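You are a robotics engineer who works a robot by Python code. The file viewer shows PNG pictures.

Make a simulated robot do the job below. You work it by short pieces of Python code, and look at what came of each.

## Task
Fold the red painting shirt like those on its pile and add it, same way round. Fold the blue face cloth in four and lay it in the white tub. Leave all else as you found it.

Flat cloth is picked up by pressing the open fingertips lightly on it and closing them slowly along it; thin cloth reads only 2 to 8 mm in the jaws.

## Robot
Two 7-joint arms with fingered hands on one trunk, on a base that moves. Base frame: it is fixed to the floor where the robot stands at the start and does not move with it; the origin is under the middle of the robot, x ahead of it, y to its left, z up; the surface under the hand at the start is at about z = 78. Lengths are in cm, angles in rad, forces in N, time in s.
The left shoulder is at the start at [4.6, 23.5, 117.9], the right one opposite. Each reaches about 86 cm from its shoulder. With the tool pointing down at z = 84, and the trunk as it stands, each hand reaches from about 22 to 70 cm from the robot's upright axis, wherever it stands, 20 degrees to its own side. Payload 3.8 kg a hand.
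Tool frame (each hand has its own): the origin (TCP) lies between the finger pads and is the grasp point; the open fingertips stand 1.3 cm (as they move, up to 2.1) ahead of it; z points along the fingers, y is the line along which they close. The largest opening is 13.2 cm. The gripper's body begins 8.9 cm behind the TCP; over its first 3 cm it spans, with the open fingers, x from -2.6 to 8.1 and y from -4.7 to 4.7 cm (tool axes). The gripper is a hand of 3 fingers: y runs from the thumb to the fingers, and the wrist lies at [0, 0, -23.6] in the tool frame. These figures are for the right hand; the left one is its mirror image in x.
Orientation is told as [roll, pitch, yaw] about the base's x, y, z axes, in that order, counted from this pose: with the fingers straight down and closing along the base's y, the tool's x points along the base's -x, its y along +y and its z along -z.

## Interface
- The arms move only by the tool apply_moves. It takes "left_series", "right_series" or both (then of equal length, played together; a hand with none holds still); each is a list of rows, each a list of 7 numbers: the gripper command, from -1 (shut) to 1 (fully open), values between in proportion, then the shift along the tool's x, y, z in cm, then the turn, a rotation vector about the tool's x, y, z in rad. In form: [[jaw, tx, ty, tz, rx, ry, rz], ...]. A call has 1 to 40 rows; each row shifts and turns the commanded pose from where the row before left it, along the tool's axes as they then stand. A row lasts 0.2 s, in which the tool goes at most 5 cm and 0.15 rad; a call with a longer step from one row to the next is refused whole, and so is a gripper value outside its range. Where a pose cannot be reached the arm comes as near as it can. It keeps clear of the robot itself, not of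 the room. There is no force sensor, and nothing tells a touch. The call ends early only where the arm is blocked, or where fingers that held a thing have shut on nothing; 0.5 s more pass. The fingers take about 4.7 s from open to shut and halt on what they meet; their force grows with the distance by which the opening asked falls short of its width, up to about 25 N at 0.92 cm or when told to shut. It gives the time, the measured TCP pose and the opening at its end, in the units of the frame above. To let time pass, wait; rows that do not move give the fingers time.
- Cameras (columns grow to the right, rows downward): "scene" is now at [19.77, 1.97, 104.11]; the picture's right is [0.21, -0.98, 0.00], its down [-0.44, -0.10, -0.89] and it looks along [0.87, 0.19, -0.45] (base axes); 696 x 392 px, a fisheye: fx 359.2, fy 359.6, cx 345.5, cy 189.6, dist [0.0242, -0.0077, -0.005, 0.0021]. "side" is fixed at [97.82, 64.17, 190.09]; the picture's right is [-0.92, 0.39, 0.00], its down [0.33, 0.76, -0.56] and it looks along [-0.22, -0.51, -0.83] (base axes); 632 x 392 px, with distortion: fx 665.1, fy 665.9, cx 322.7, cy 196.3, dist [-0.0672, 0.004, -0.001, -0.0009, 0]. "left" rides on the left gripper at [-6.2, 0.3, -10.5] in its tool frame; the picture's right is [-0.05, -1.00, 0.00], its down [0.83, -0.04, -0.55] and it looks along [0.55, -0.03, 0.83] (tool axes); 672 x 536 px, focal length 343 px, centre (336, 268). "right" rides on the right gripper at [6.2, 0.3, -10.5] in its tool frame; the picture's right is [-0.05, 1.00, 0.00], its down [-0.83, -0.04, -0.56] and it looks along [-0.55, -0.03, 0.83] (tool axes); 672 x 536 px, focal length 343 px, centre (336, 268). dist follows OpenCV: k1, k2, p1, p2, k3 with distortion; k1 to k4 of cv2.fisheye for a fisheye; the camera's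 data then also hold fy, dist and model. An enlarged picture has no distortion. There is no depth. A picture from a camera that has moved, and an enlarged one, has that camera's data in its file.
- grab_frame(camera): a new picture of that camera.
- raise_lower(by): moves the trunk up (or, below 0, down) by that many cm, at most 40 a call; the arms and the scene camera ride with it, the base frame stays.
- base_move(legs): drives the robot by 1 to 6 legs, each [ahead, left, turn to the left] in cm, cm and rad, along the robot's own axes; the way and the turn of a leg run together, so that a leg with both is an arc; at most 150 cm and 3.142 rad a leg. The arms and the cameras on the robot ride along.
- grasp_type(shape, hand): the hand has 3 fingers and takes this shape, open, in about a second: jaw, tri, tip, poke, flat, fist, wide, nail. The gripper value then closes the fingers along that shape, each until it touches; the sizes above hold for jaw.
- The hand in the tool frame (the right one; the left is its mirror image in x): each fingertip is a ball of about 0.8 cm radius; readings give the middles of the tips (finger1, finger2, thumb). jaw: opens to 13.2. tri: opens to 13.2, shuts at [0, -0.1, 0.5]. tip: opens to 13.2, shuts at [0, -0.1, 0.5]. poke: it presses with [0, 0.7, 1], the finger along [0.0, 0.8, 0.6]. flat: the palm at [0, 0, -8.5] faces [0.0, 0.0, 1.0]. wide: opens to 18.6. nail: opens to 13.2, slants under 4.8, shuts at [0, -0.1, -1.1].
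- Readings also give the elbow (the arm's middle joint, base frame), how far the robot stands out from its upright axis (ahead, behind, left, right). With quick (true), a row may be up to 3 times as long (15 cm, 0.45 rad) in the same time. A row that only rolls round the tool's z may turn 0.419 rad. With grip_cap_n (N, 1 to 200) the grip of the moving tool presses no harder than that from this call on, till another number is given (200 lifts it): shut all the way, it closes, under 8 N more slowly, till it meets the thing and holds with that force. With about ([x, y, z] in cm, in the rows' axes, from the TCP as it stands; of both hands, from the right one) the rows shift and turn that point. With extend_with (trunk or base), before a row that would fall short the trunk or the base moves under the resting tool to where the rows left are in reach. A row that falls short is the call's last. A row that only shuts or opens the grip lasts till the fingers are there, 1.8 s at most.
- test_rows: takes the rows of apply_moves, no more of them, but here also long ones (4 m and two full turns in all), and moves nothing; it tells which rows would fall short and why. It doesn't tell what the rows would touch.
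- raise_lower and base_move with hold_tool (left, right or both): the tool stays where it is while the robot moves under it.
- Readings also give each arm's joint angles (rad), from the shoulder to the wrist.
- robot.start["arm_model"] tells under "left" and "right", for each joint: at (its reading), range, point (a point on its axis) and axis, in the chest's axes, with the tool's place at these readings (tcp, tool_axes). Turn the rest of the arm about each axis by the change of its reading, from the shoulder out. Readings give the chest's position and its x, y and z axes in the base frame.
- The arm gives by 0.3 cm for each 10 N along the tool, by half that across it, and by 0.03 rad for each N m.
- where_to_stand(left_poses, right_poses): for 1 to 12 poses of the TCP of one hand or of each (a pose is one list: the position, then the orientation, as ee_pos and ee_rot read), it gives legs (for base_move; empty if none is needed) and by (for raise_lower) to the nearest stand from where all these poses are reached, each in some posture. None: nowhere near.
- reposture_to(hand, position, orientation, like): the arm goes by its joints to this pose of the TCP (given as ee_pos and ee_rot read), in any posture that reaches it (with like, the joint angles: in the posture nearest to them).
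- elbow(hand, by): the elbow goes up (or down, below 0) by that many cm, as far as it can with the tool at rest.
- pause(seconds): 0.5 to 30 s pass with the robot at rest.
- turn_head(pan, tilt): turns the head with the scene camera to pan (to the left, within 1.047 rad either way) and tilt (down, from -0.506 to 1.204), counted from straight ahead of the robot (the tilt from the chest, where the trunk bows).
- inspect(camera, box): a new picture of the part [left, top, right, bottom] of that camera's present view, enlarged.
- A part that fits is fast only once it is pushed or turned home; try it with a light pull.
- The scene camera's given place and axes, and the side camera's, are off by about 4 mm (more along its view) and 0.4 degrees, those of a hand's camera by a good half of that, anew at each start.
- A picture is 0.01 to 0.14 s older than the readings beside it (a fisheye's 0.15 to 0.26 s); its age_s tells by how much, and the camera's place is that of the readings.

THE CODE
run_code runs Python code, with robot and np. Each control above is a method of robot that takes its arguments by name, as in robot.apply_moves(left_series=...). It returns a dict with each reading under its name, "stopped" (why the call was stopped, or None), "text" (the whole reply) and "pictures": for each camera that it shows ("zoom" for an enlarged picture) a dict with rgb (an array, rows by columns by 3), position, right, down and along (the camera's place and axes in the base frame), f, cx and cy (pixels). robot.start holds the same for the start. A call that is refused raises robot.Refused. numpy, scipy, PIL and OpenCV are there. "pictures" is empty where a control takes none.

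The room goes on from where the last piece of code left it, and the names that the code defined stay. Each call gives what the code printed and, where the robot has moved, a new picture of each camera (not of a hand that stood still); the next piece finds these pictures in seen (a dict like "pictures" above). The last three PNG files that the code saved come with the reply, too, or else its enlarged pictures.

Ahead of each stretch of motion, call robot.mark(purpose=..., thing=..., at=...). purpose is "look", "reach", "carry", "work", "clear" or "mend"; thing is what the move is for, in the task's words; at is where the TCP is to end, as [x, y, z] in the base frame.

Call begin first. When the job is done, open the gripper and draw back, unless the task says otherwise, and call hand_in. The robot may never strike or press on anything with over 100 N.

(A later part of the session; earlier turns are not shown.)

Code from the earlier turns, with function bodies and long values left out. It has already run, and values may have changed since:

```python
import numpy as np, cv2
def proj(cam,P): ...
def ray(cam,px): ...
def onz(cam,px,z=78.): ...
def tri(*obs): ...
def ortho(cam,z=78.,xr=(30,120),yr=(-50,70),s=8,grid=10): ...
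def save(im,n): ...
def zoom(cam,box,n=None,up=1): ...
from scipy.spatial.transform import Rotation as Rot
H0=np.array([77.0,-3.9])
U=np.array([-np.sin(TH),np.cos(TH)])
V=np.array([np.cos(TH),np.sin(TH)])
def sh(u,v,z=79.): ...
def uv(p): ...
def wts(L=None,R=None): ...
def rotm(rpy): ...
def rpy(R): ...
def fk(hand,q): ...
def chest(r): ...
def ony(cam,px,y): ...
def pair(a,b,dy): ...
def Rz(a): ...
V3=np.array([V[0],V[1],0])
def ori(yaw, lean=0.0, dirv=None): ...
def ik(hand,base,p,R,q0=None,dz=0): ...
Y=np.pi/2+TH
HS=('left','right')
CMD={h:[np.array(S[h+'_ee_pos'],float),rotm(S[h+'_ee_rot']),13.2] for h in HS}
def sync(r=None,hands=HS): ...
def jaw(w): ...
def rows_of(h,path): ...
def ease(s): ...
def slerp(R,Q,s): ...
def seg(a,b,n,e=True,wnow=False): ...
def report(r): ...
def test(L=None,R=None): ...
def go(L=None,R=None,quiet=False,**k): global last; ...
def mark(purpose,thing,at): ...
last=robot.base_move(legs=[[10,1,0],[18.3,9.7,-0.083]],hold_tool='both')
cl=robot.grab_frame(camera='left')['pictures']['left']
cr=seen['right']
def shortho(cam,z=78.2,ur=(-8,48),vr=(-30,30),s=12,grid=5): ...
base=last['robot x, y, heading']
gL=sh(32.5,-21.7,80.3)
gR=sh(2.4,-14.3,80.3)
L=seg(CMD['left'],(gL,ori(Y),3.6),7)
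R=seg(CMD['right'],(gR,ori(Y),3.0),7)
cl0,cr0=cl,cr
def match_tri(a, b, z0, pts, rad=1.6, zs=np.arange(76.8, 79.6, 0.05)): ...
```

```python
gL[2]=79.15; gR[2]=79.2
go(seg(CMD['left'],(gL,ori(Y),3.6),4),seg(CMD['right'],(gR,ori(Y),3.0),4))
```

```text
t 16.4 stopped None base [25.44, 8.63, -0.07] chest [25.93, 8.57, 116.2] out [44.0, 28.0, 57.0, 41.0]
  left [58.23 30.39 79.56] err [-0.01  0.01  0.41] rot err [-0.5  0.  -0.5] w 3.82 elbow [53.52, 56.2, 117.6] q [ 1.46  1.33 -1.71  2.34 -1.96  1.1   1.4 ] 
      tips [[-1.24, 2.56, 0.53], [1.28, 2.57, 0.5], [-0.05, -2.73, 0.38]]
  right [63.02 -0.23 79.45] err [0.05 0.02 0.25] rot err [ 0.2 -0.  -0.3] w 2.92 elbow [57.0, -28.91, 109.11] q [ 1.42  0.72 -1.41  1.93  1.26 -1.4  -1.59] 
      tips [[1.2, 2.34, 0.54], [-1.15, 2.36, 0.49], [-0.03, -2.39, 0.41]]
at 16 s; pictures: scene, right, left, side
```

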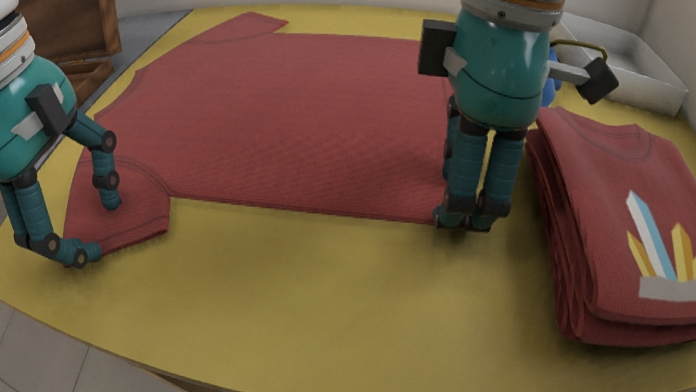

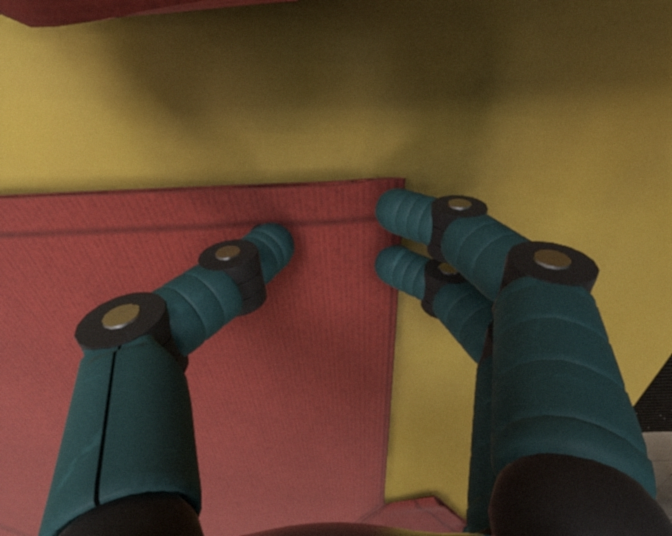

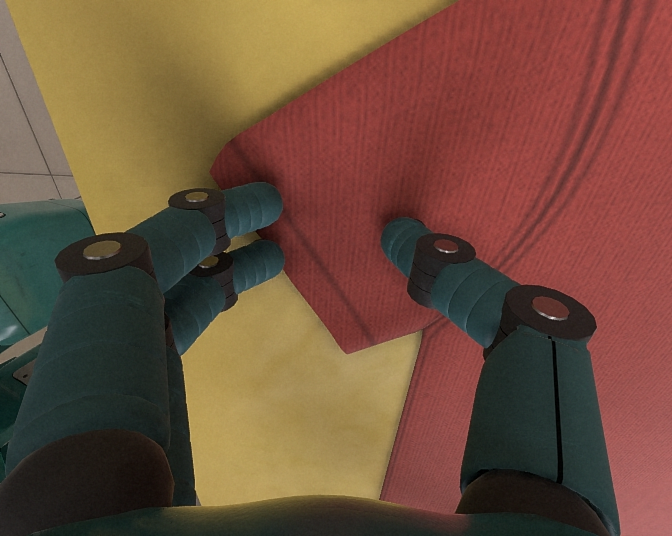

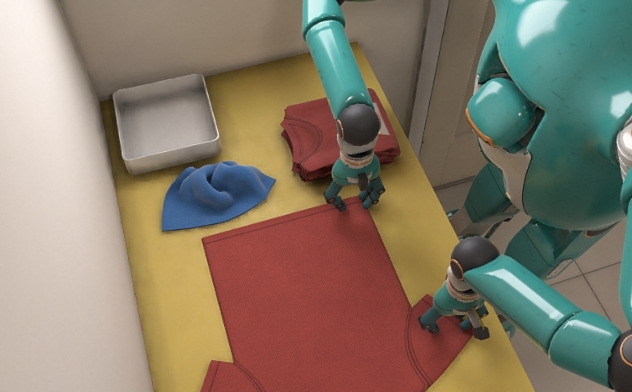

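```python
def pinch_path(h,shift,z=None,step=0.45,hold=4):
    p,R,w=CMD[h]; n=int(np.ceil(w/step)); out=[]
    for i in range(1,n+1):
        q=p+shift*(i/n); q=q.copy()
        if z is not None: q[2]=z
        out.append((q,R,w*(1-i/n)))
    return out+[out[-1]]*hold
mark('work','red painting shirt',gL+V3*1.4)
go(pinch_path('left',V3*1.4,79.38),pinch_path('right',V3*1.1,79.25))
z1=zoom('scene',[400,150,560,270],'a.png'); z2=zoom('scene',[30,170,190,290],'b.png')
```

```text
t 18.9 stopped None base [25.44, 8.63, -0.07] chest [25.99, 8.58, 116.19] out [45.0, 28.0, 56.0, 41.0]
  left [59.65 30.26 79.49] err [0.02 0.   0.11] rot err [-0.5 -0.4 -0.5] w 0.62 elbow [53.8, 55.89, 117.61] q [ 1.46  1.32 -1.7   2.3  -1.93  1.09  1.36] 
      tips [[-1.19, 0.7, 0.31], [1.18, 0.65, 0.4], [-0.02, -0.4, -0.06]]
  right [64.1  -0.28 79.32] err [0.04 0.07 0.07] rot err [ 0.   0.3 -0.3] w 0.82 elbow [57.09, -28.69, 109.1] q [ 1.43  0.72 -1.41  1.89  1.28 -1.39 -1.63] 
      tips [[1.23, 0.85, 0.24], [-1.18, 0.74, 0.33], [0.0, -0.53, -0.01]]
at 19 s; pictures: scene, right, left, side, a.png, b.png
```

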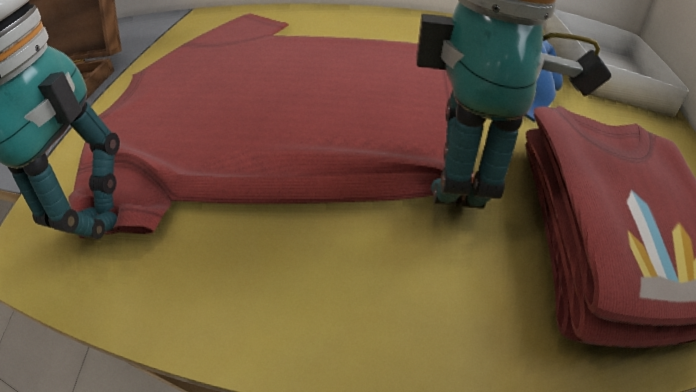

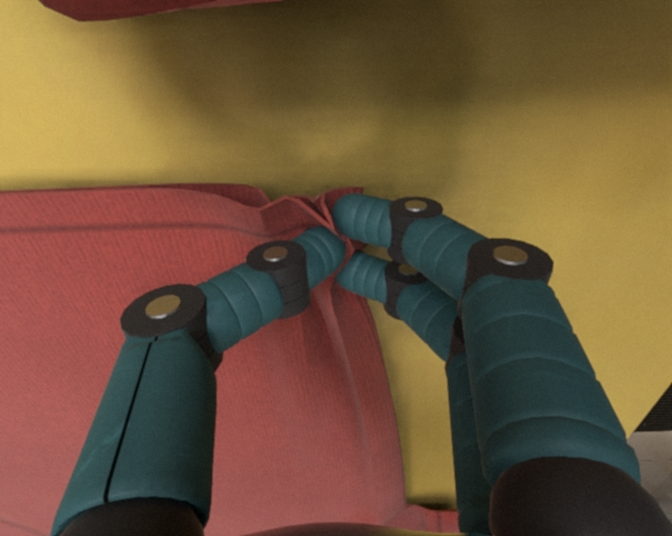

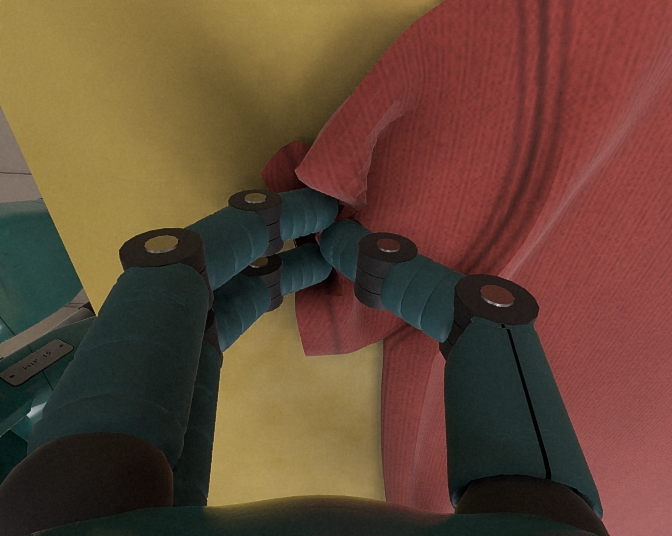

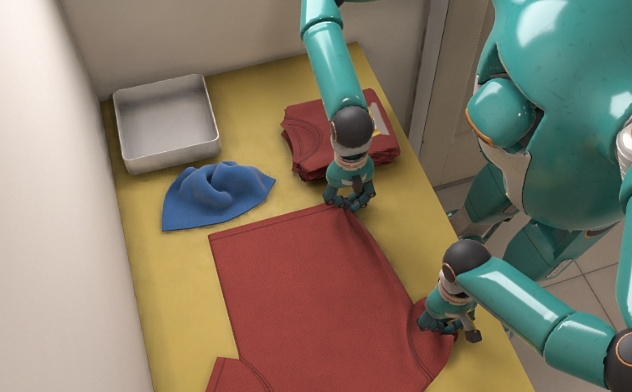

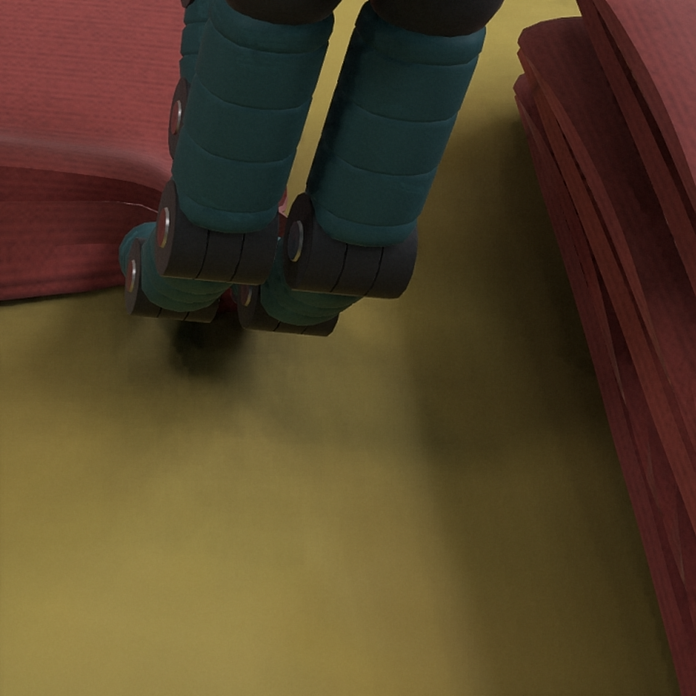

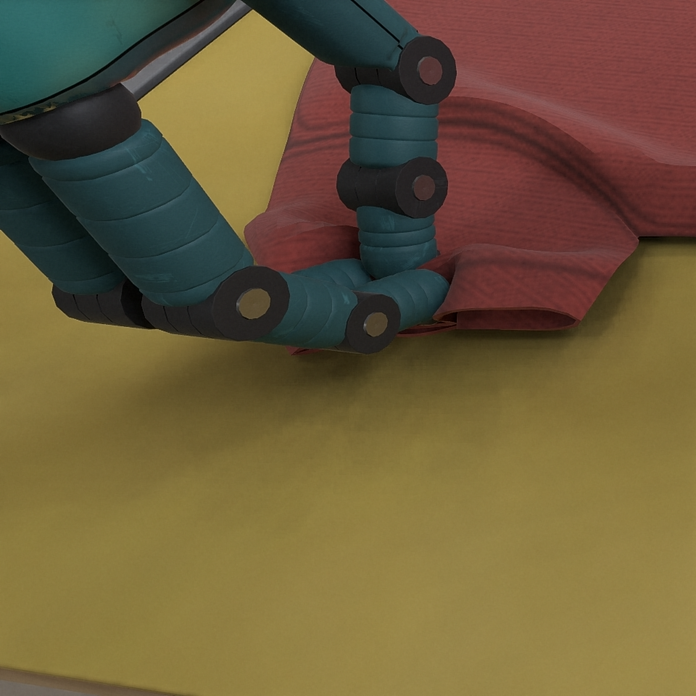

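```python
save(shortho(seen['scene'],s=16),'a.png'); save(shortho(seen['side'],s=16),'b.png')
for h in HS: print(h,uv(last[h+'_ee_pos']))
print(uv(onz(seen['side'],(208,236.5),78.2)))
```

```text
left [ 32.5  -20.29]
right [  2.47 -13.17]
[ 0.04 15.55]
at 19 s; pictures: a.png, b.png
```

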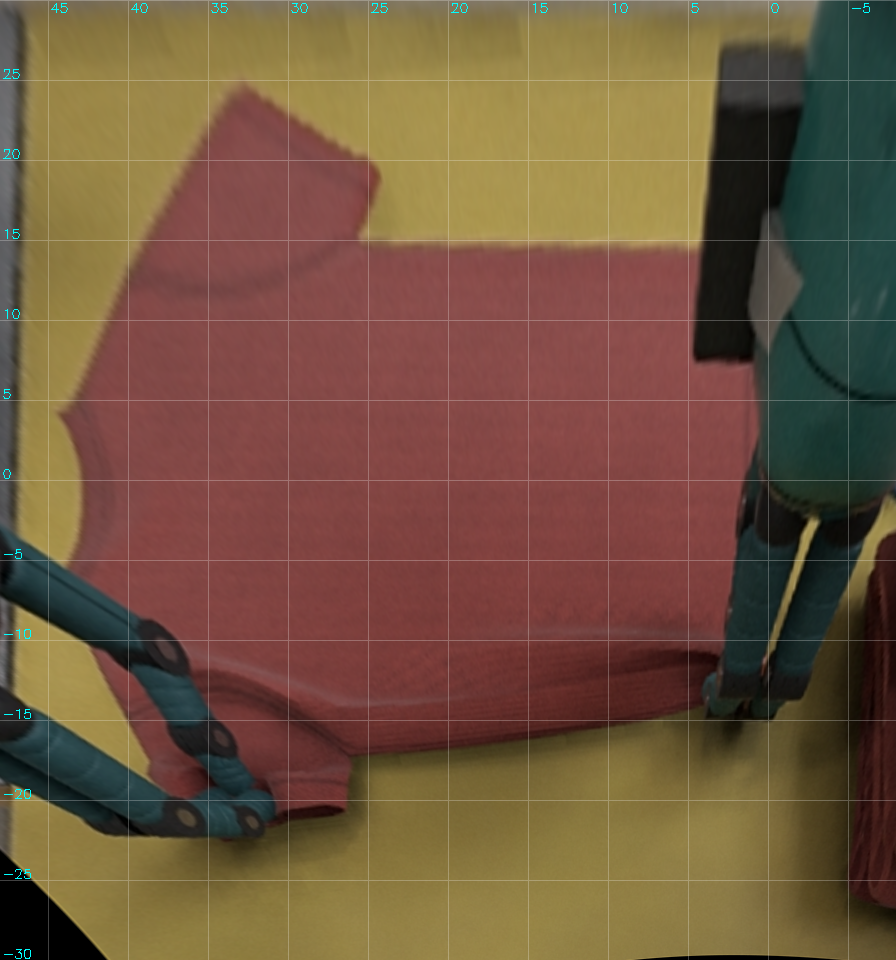

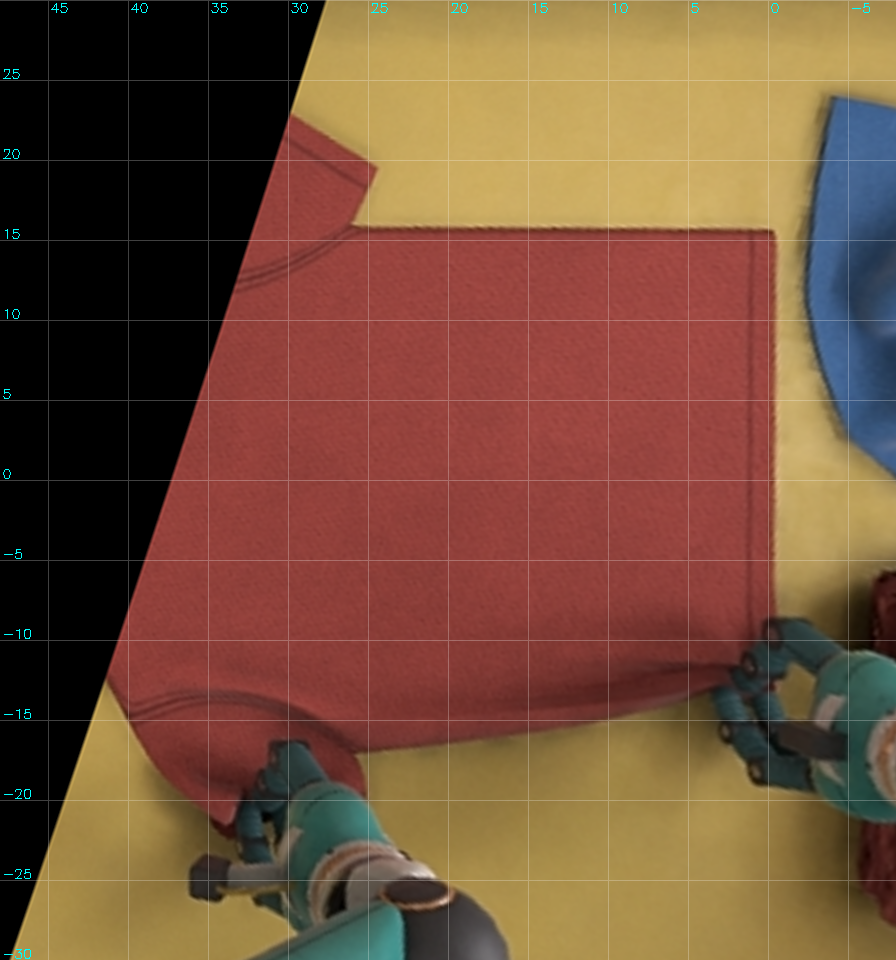

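```python
def arc(h,u1,v1,z1,top,n,lean1,ldir,s0=0.,s1=1.,yaw=None,start=None):
    p0=start if start is not None else CMD[h][0]; u0,v0=uv(p0); z0=p0[2]; out=[]
    for i in range(1,n+1):
        s=s0+(s1-s0)*ease(i/n); a=np.pi*s; k=(1-np.cos(a))/2
        k=0.65*k+0.35*s
        z=z0+(z1-z0)*s+(top-(z0+z1)/2)*np.sin(a)
        out.append((sh(u0+(u1-u0)*s,v0+(v1-v0)*k,z),ori(Y if yaw is None else yaw,lean1*ease(s),ldir),0.))
    return out
sL=CMD['left'][0].copy(); sR=CMD['right'][0].copy()
L=arc('left',32.5,2.0,80.6,88.5,20,.3,V,0,.85); R=arc('right',2.4,-5.0,80.5,83.2,20,.3,V,0,.85)
t=test(L,R)
if 'every row' in t['text']:
    mark('work','red painting shirt',sh(32.5,2,80.6))
    go(L,R)
    save(shortho(robot.grab_frame(camera='side')['pictures']['side'],s=16),'b.png')
```

```text
every row is in reach
left fingertips at the last pose, as now bent (base frame): [[79.4, 29.7, 84.2], [79.1, 27.4, 84.1], [80.3, 28.4, 84.2]]
right fingertips at the last pose, as now bent (base frame): [[70.6, -2.1, 81.8], [70.9, 0.3, 81.7], [72.1, -1.0, 81.7]]
t 23.2 stopped None base [25.44, 8.63, -0.07] chest [25.97, 8.58, 116.29] out [65.0, 28.0, 45.0, 36.0]
  left [79.96 28.53 84.31] err [0.06 0.06 0.03] rot err [-0.2 -0.6  0.1] w 0.59 elbow [62.29, 43.31, 115.9] q [ 1.61  0.86 -1.56  1.14 -1.28  1.49  0.55] 
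      tips [[-1.19, 0.7, 0.31], [1.26, 0.66, 0.27], [-0.02, -0.4, -0.06]]
  right [71.55 -0.95 81.82] err [ 0.04  0.06 -0.  ] rot err [-0.5 -0.2  0. ] w 0.82 elbow [58.98, -23.79, 109.9] q [ 1.49  0.57 -1.31  1.3   1.63 -1.55 -2.11] 
      tips [[1.23, 0.85, 0.24], [-1.18, 0.74, 0.33], [0.03, -0.36, -0.06]]
at 23 s; pictures: scene, right, left, side, b.png
```

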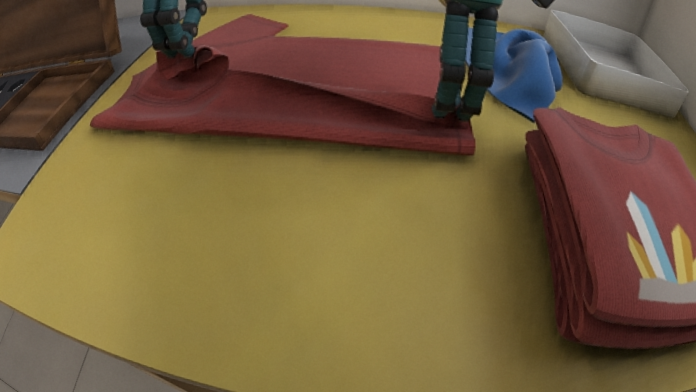

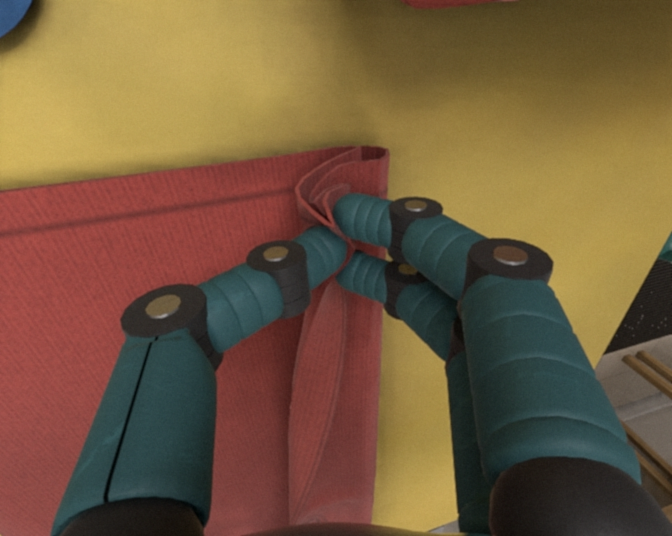

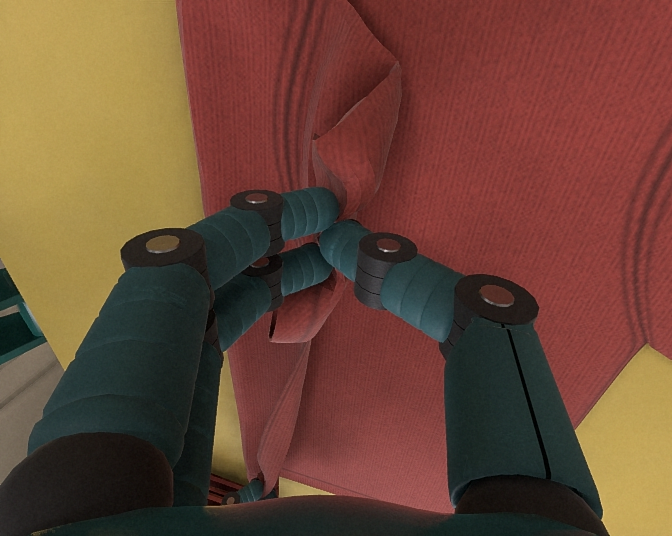

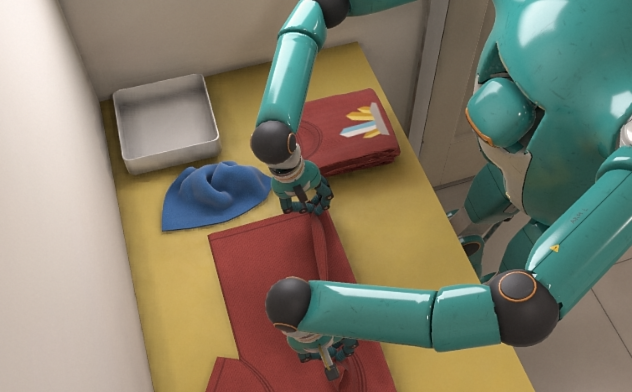

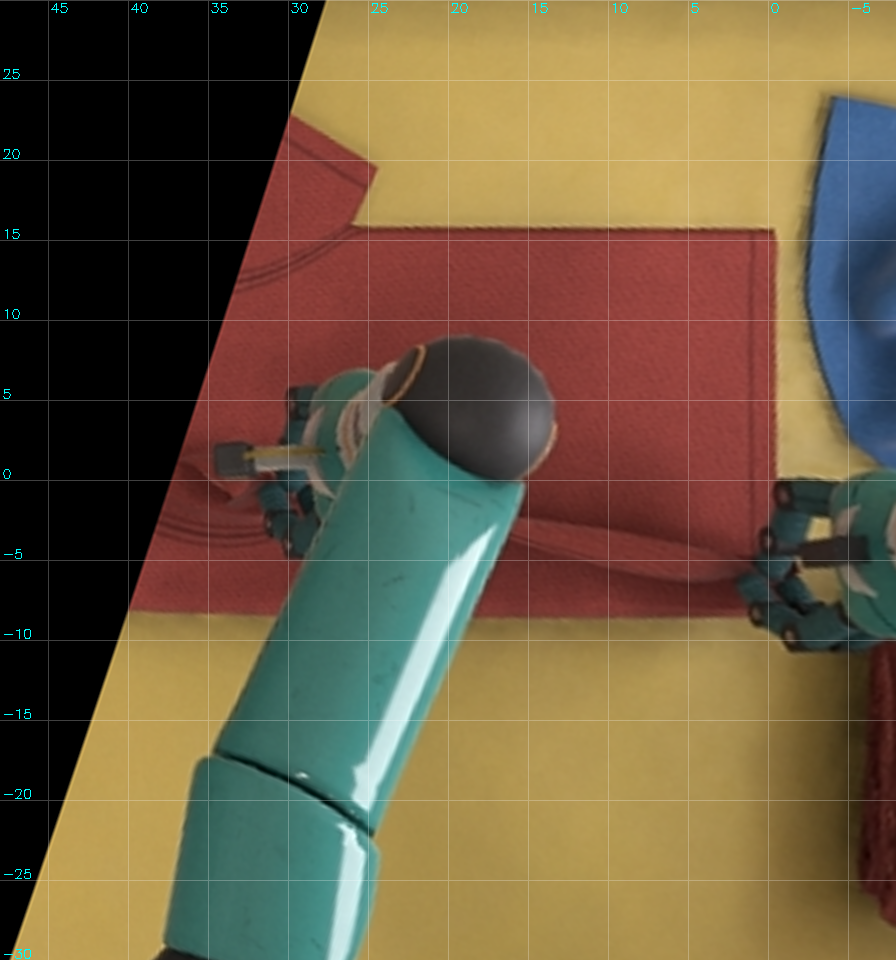

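```python
save(shortho(seen['scene'],s=16),'a.png')
save(np.hstack([shortho(seen['left'],z=78.5,ur=(20,45),vr=(-18,20),s=20),shortho(seen['right'],z=78.5,ur=(-5,20),vr=(-18,20),s=20)]),'b.png')
z1=zoom('scene',[80,20,300,160],'c.png',1.5)
for h in HS: print(h,uv(last[h+'_ee_pos']))
```

```text
left [32.56  0.1 ]
right [ 2.46 -5.69]
at 23 s; pictures: a.png, b.png, c.png
```

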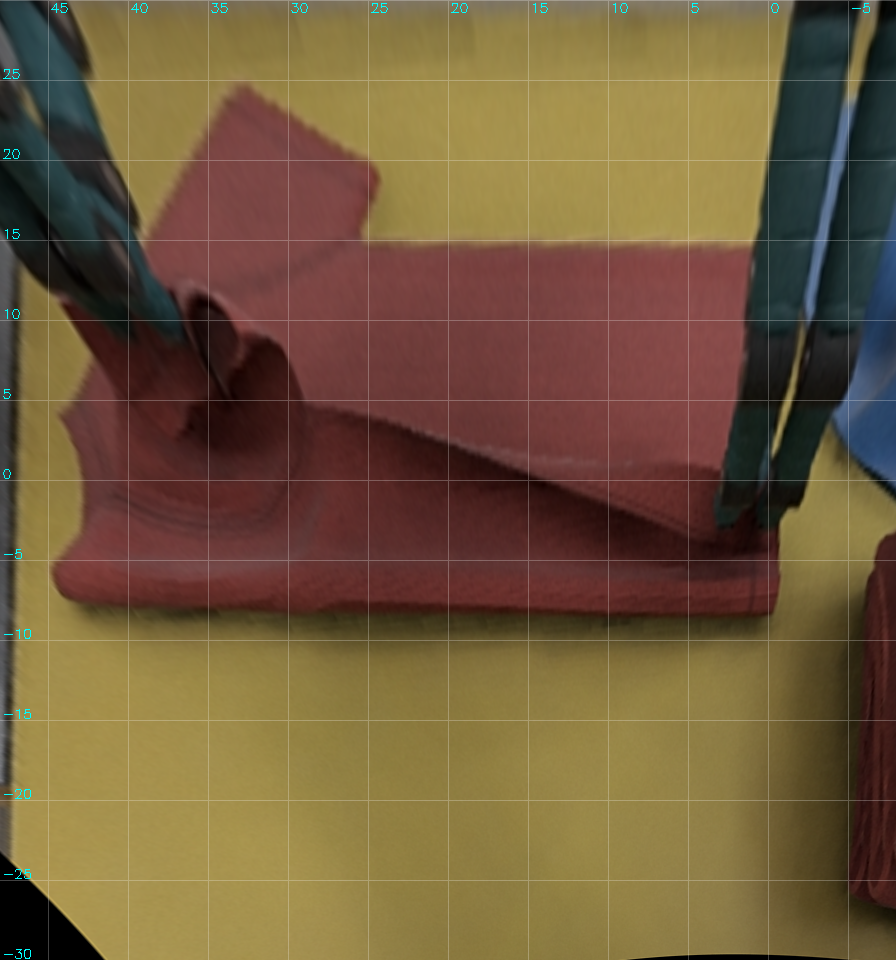

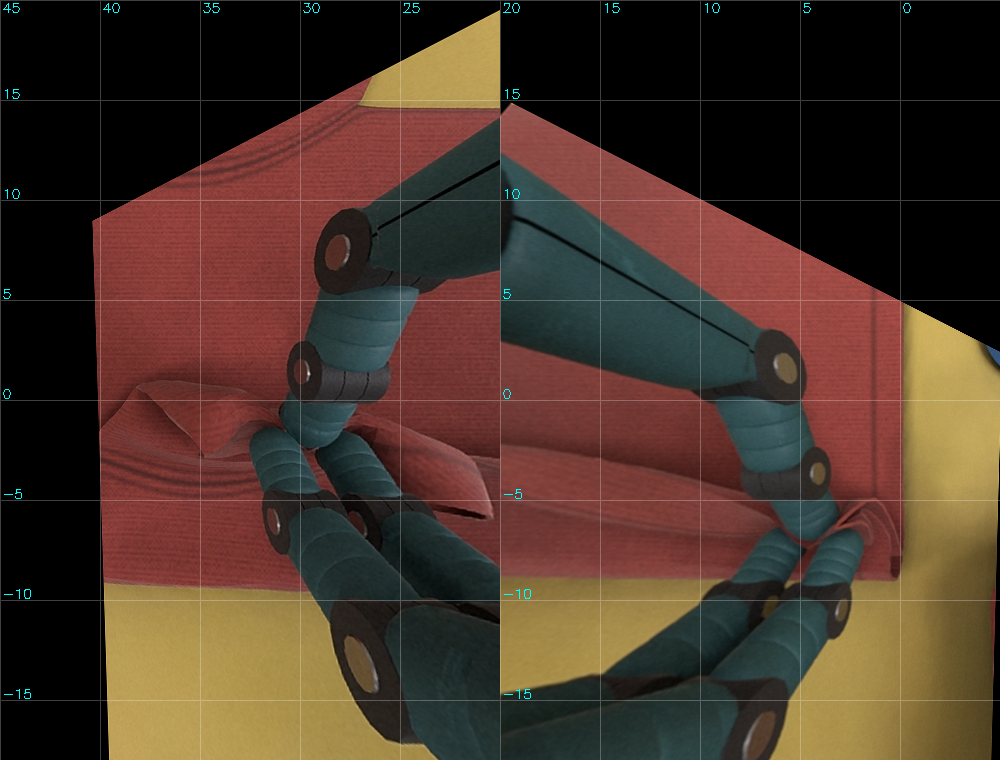

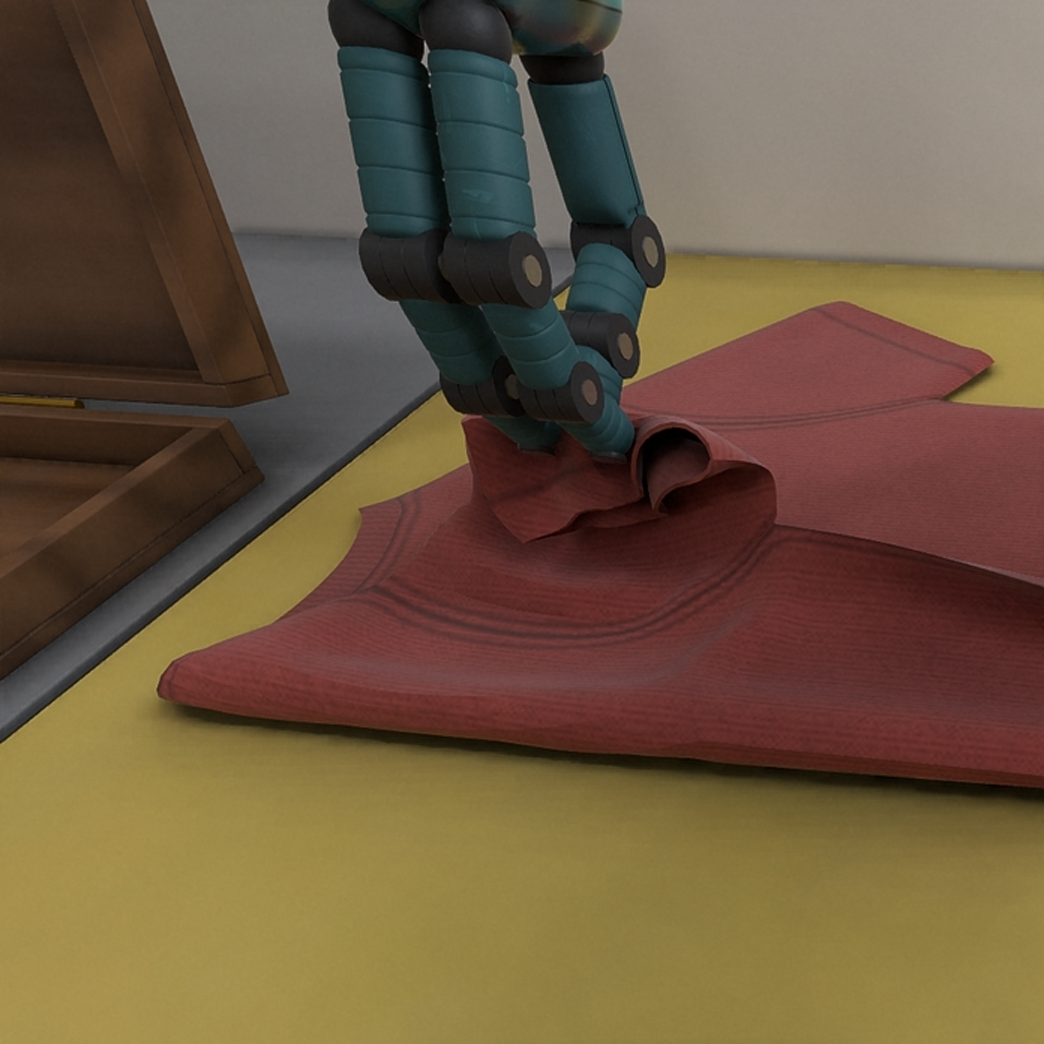

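```python
L=seg(CMD['left'],(sh(32.5,0.0,81.0),ori(Y,.4,V),0.),8); R=seg(CMD['right'],(sh(2.4,-7.0,81.0),ori(Y,.4,V),0.),8)
go(L,R)
save(shortho(robot.grab_frame(camera='scene')['pictures']['scene'],s=16),'a.png')
cl=robot.grab_frame(camera='left')['pictures']['left']; cr=robot.grab_frame(camera='right')['pictures']['right']
save(np.hstack([shortho(cl,z=78.5,ur=(20,45),vr=(-18,20),s=20),shortho(cr,z=78.5,ur=(-5,20),vr=(-18,20),s=20)]),'b.png')
```

```text
t 25.8 stopped None base [25.44, 8.63, -0.07] chest [25.97, 8.58, 116.29] out [68.0, 28.0, 40.0, 35.0]
  left [79.88 28.51 81.04] err [0.02 0.04 0.04] rot err [-0.4  0.1  0.2] w 0.59 elbow [63.21, 39.21, 112.51] q [ 1.55  0.7  -1.57  0.84 -1.24  1.59  0.41] 
      tips [[-1.19, 0.7, 0.31], [1.26, 0.66, 0.27], [-0.02, -0.4, -0.06]]
  right [70.31 -0.87 81.01] err [0.07 0.02 0.01] rot err [-0.2  0.3 -0.1] w 0.82 elbow [59.01, -22.49, 108.8] q [ 1.47  0.52 -1.3   1.19  1.7  -1.62 -2.18] 
      tips [[1.23, 0.85, 0.24], [-1.18, 0.74, 0.33], [0.03, -0.36, -0.06]]
at 26 s; pictures: scene, right, left, side, a.png, b.png
```

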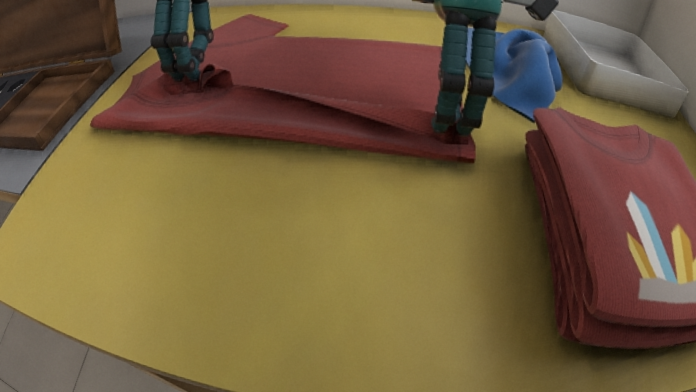

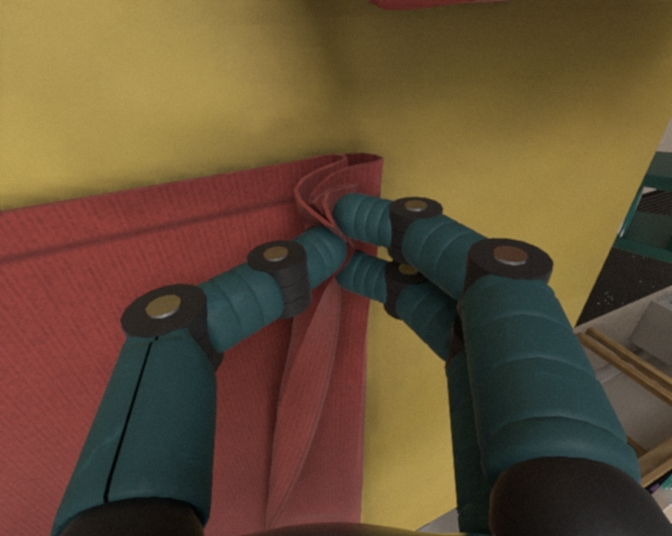

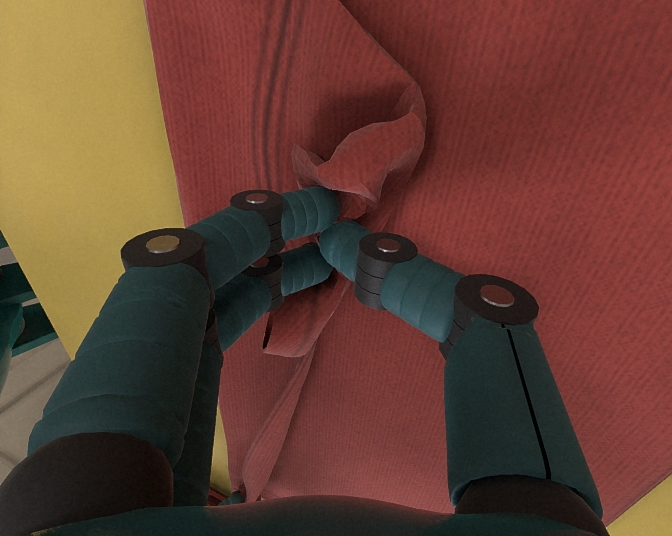

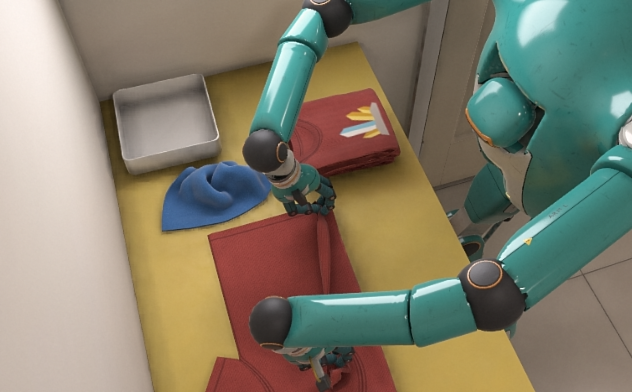

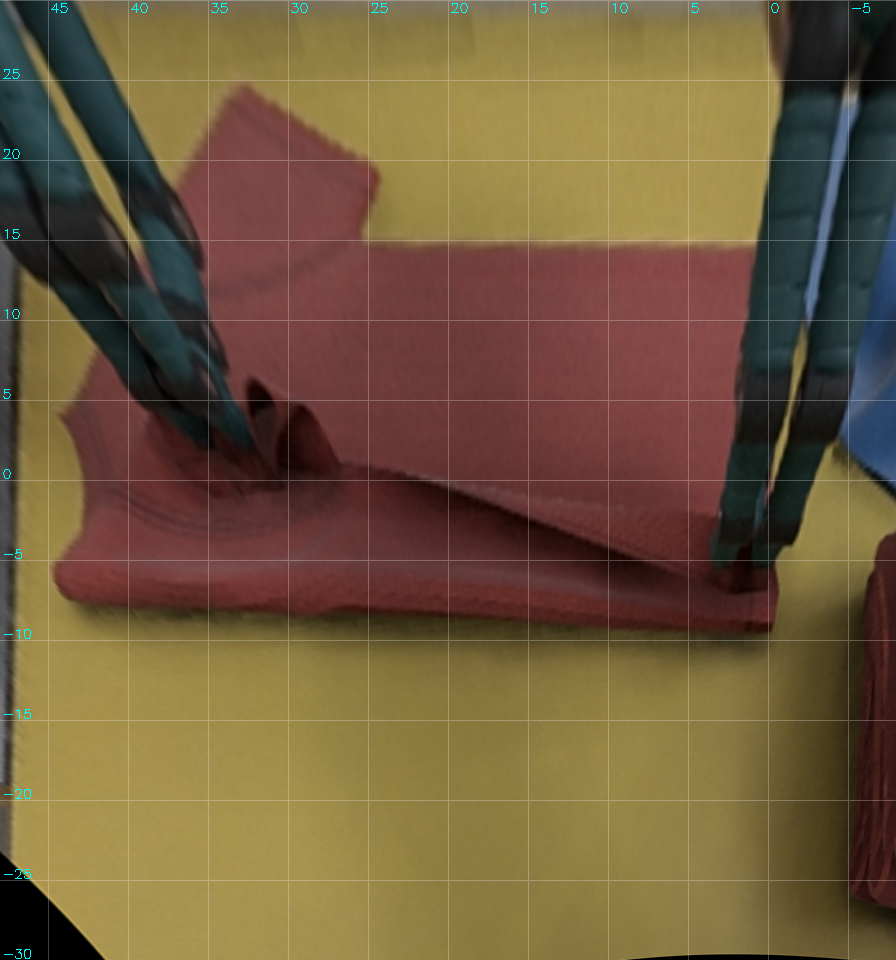

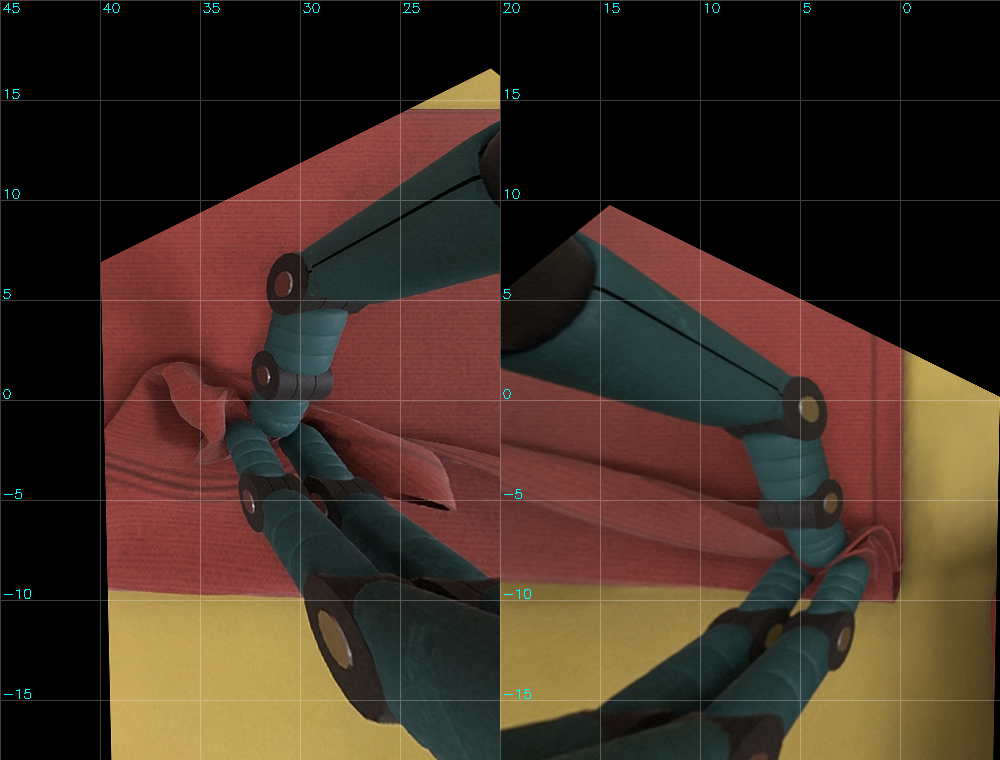

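```python
from scipy.interpolate import CubicSpline, PchipInterpolator
def spline(h,wps,n,e=True):
    # wps: list of (pos,R,w); smooth path through them from the commanded pose
    K=[tuple(CMD[h])]+list(wps); P=np.array([k[0] for k in K])
    d=[np.linalg.norm(P[i+1]-P[i])+12*Rot.from_matrix(K[i][1].T@K[i+1][1]).magnitude()+1e-3 for i in range(len(K)-1)]
    t=np.r_[0,np.cumsum(d)]; t/=t[-1]; f=PchipInterpolator(t,P); out=[]
    for i in range(1,n+1):
        s=i/n
        if e: s=0.6*ease(s)+0.4*s
        j=min(np.searchsorted(t,s,side='right')-1,len(K)-2); a=(s-t[j])/(t[j+1]-t[j])
        out.append((f(s),slerp(K[j][1],K[j+1][1],a),K[j][2]+(K[j+1][2]-K[j][2])*a))
    return out
mark('mend','red painting shirt',sh(32.5,-1,80.9))
L=spline('left',[(sh(32.5,-3,85.5),ori(Y,.3,V),0),(sh(32.5,-9.3,87.6),ori(Y,.15,V),0)],10)
go(L,None)
save(shortho(robot.grab_frame(camera='scene')['pictures']['scene'],s=16),'a.png')
```

```text
t 28.6 stopped None base [25.44, 8.63, -0.07] chest [25.99, 8.57, 116.27] out [61.0, 28.0, 53.0, 35.0]
  left [70.62 29.31 87.63] err [0.03 0.02 0.03] rot err [-0.4  0.5 -0.1] w 0.59 elbow [57.39, 51.8, 120.69] q [ 1.66  1.2  -1.58  1.82 -1.39  1.32  0.91] 
      tips [[-1.19, 0.7, 0.31], [1.26, 0.66, 0.27], [-0.02, -0.4, -0.06]]
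  right [70.33 -0.89 81.01] err [0.09 0.   0.01] rot err [-0.2  0.3 -0.1] w 0.82 elbow [59.11, -22.58, 109.09] q [ 1.48  0.53 -1.32  1.19  1.72 -1.61 -2.18] 
      tips [[1.23, 0.85, 0.24], [-1.18, 0.74, 0.33], [0.03, -0.36, -0.06]]
at 29 s; pictures: scene, left, side, a.png
```

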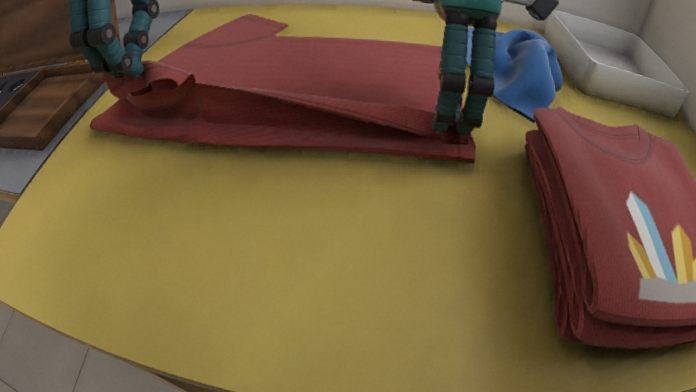

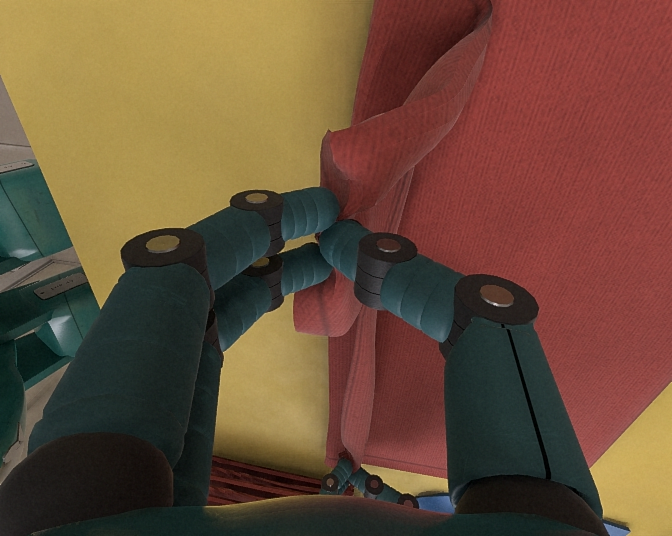

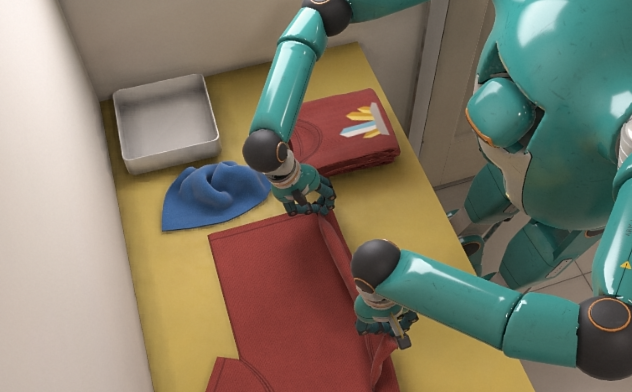

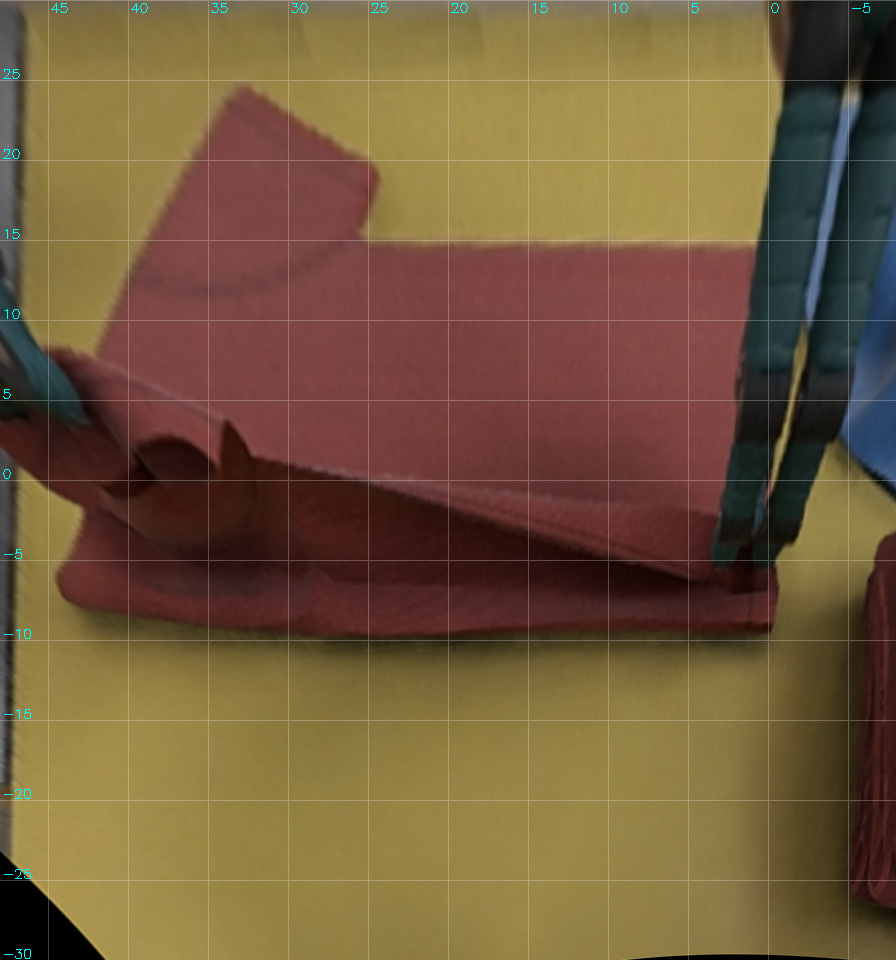

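```python
L=spline('left',[(sh(32.8,-13.3,87.9),ori(Y,.1,V),0)],5)
L2=None
go(L,None)
save(shortho(robot.grab_frame(camera='scene')['pictures']['scene'],s=16),'a.png')
```

```text
t 32.4 stopped None base [25.44, 8.63, -0.07] chest [25.98, 8.57, 116.27] out [61.0, 28.0, 55.0, 35.0]
  left [66.68 29.91 87.88] err [ 0.05 -0.03 -0.02] rot err [-0.5  0.1 -0.1] w 0.59 elbow [55.1, 54.2, 121.5] q [ 1.64  1.3  -1.58  2.04 -1.47  1.27  1.03] 
      tips [[-1.19, 0.7, 0.31], [1.26, 0.66, 0.27], [-0.02, -0.4, -0.06]]
  right [70.33 -0.88 81.01] err [0.09 0.01 0.01] rot err [-0.2  0.3 -0.1] w 0.82 elbow [59.11, -22.58, 109.09] q [ 1.48  0.53 -1.32  1.19  1.72 -1.61 -2.18] 
      tips [[1.23, 0.85, 0.24], [-1.18, 0.74, 0.33], [0.03, -0.36, -0.06]]
at 32 s; pictures: scene, left, side, a.png
```

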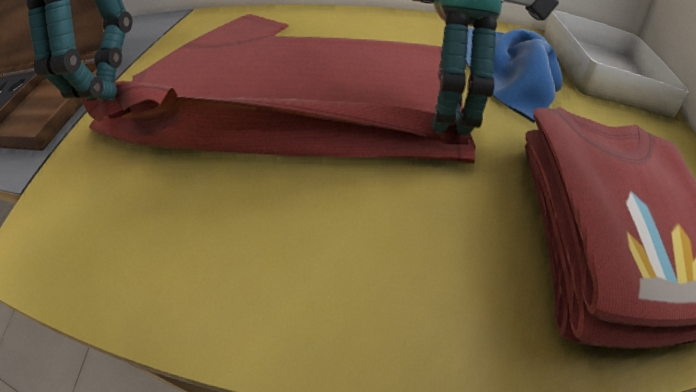

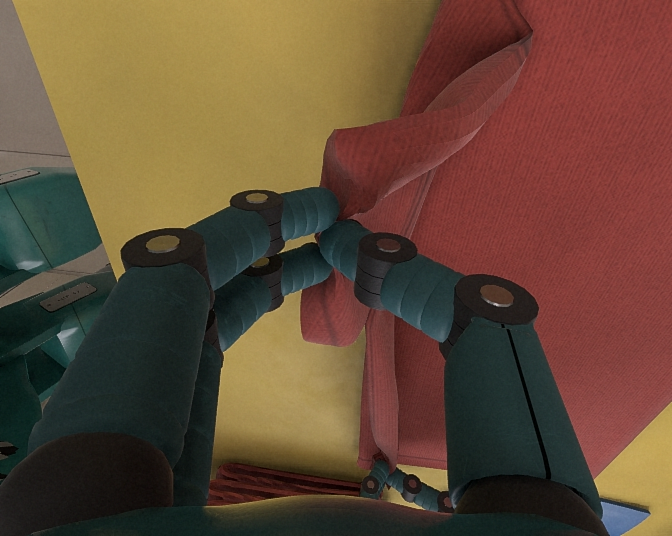

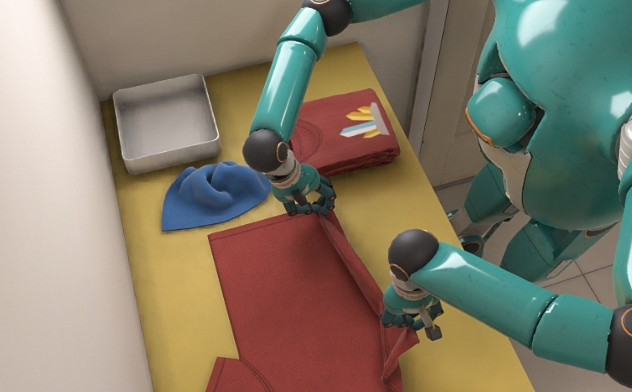

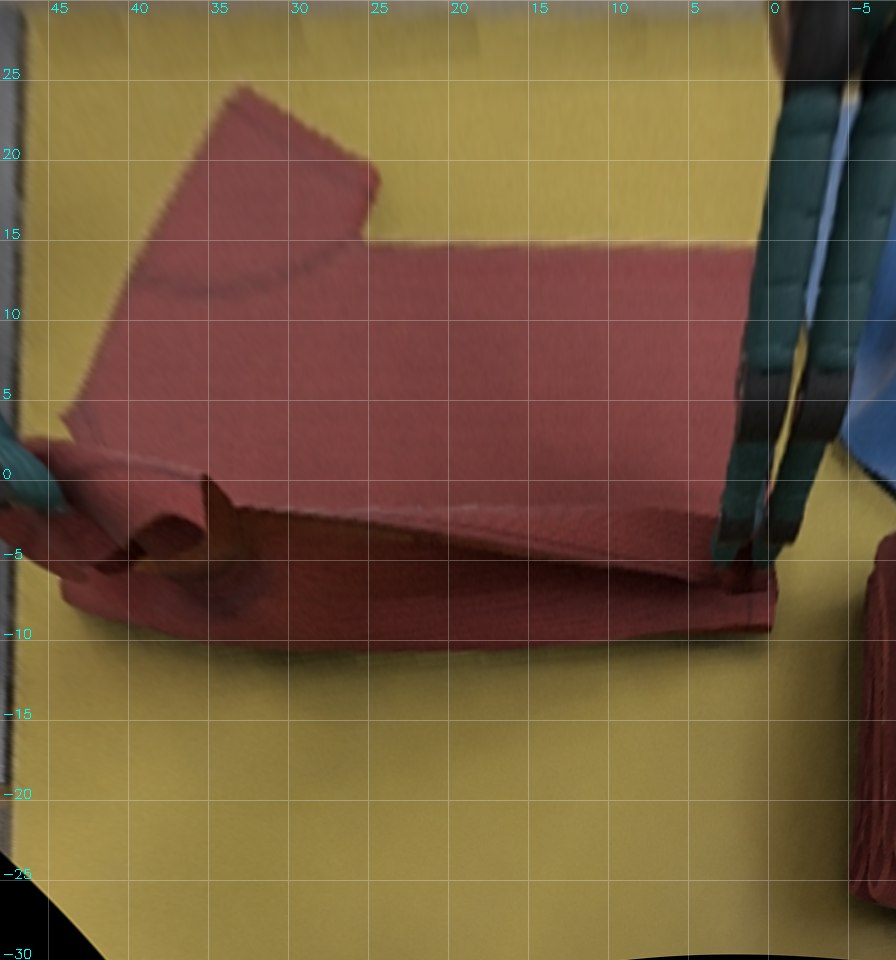

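```python
mark('work','red painting shirt',sh(32.5,0,81))
L=spline('left',[(sh(32.8,-9.5,84.8),ori(Y,.2,V),0),(sh(32.6,-5,82.4),ori(Y,.33,V),0),(sh(32.5,0.0,81.2),ori(Y,.42,V),0)],12)
R=[tuple(CMD['right'])]*6+seg(CMD['right'],(sh(2.4,-6.4,80.6),ori(Y,.45,V),0.),6)
go(L,R)
save(shortho(robot.grab_frame(camera='scene')['pictures']['scene'],s=16),'a.png')
z1=zoom('scene',[80,20,300,160],'c.png',1.5)
```

```text
t 35.2 stopped None base [25.44, 8.63, -0.07] chest [25.99, 8.57, 116.27] out [68.0, 28.0, 40.0, 34.0]
  left [79.87 28.45 81.24] err [ 0.01 -0.02  0.04] rot err [-0.2 -0.5  0.1] w 0.39 elbow [63.4, 38.8, 112.71] q [ 1.57  0.69 -1.6   0.82 -1.21  1.6   0.39] 
      tips [[-1.19, 0.7, 0.31], [1.11, 0.64, 0.4], [0.08, -0.34, 0.1]]
  right [70.9  -0.93 80.63] err [0.06 0.02 0.03] rot err [-0.2  0.  -0.3] w 0.82 elbow [59.29, -21.1, 108.62] q [ 1.49  0.48 -1.32  1.07  1.74 -1.64 -2.25] 
      tips [[1.23, 0.85, 0.24], [-1.18, 0.74, 0.33], [0.03, -0.36, -0.06]]
at 35 s; pictures: scene, right, left, side, a.png, c.png
```

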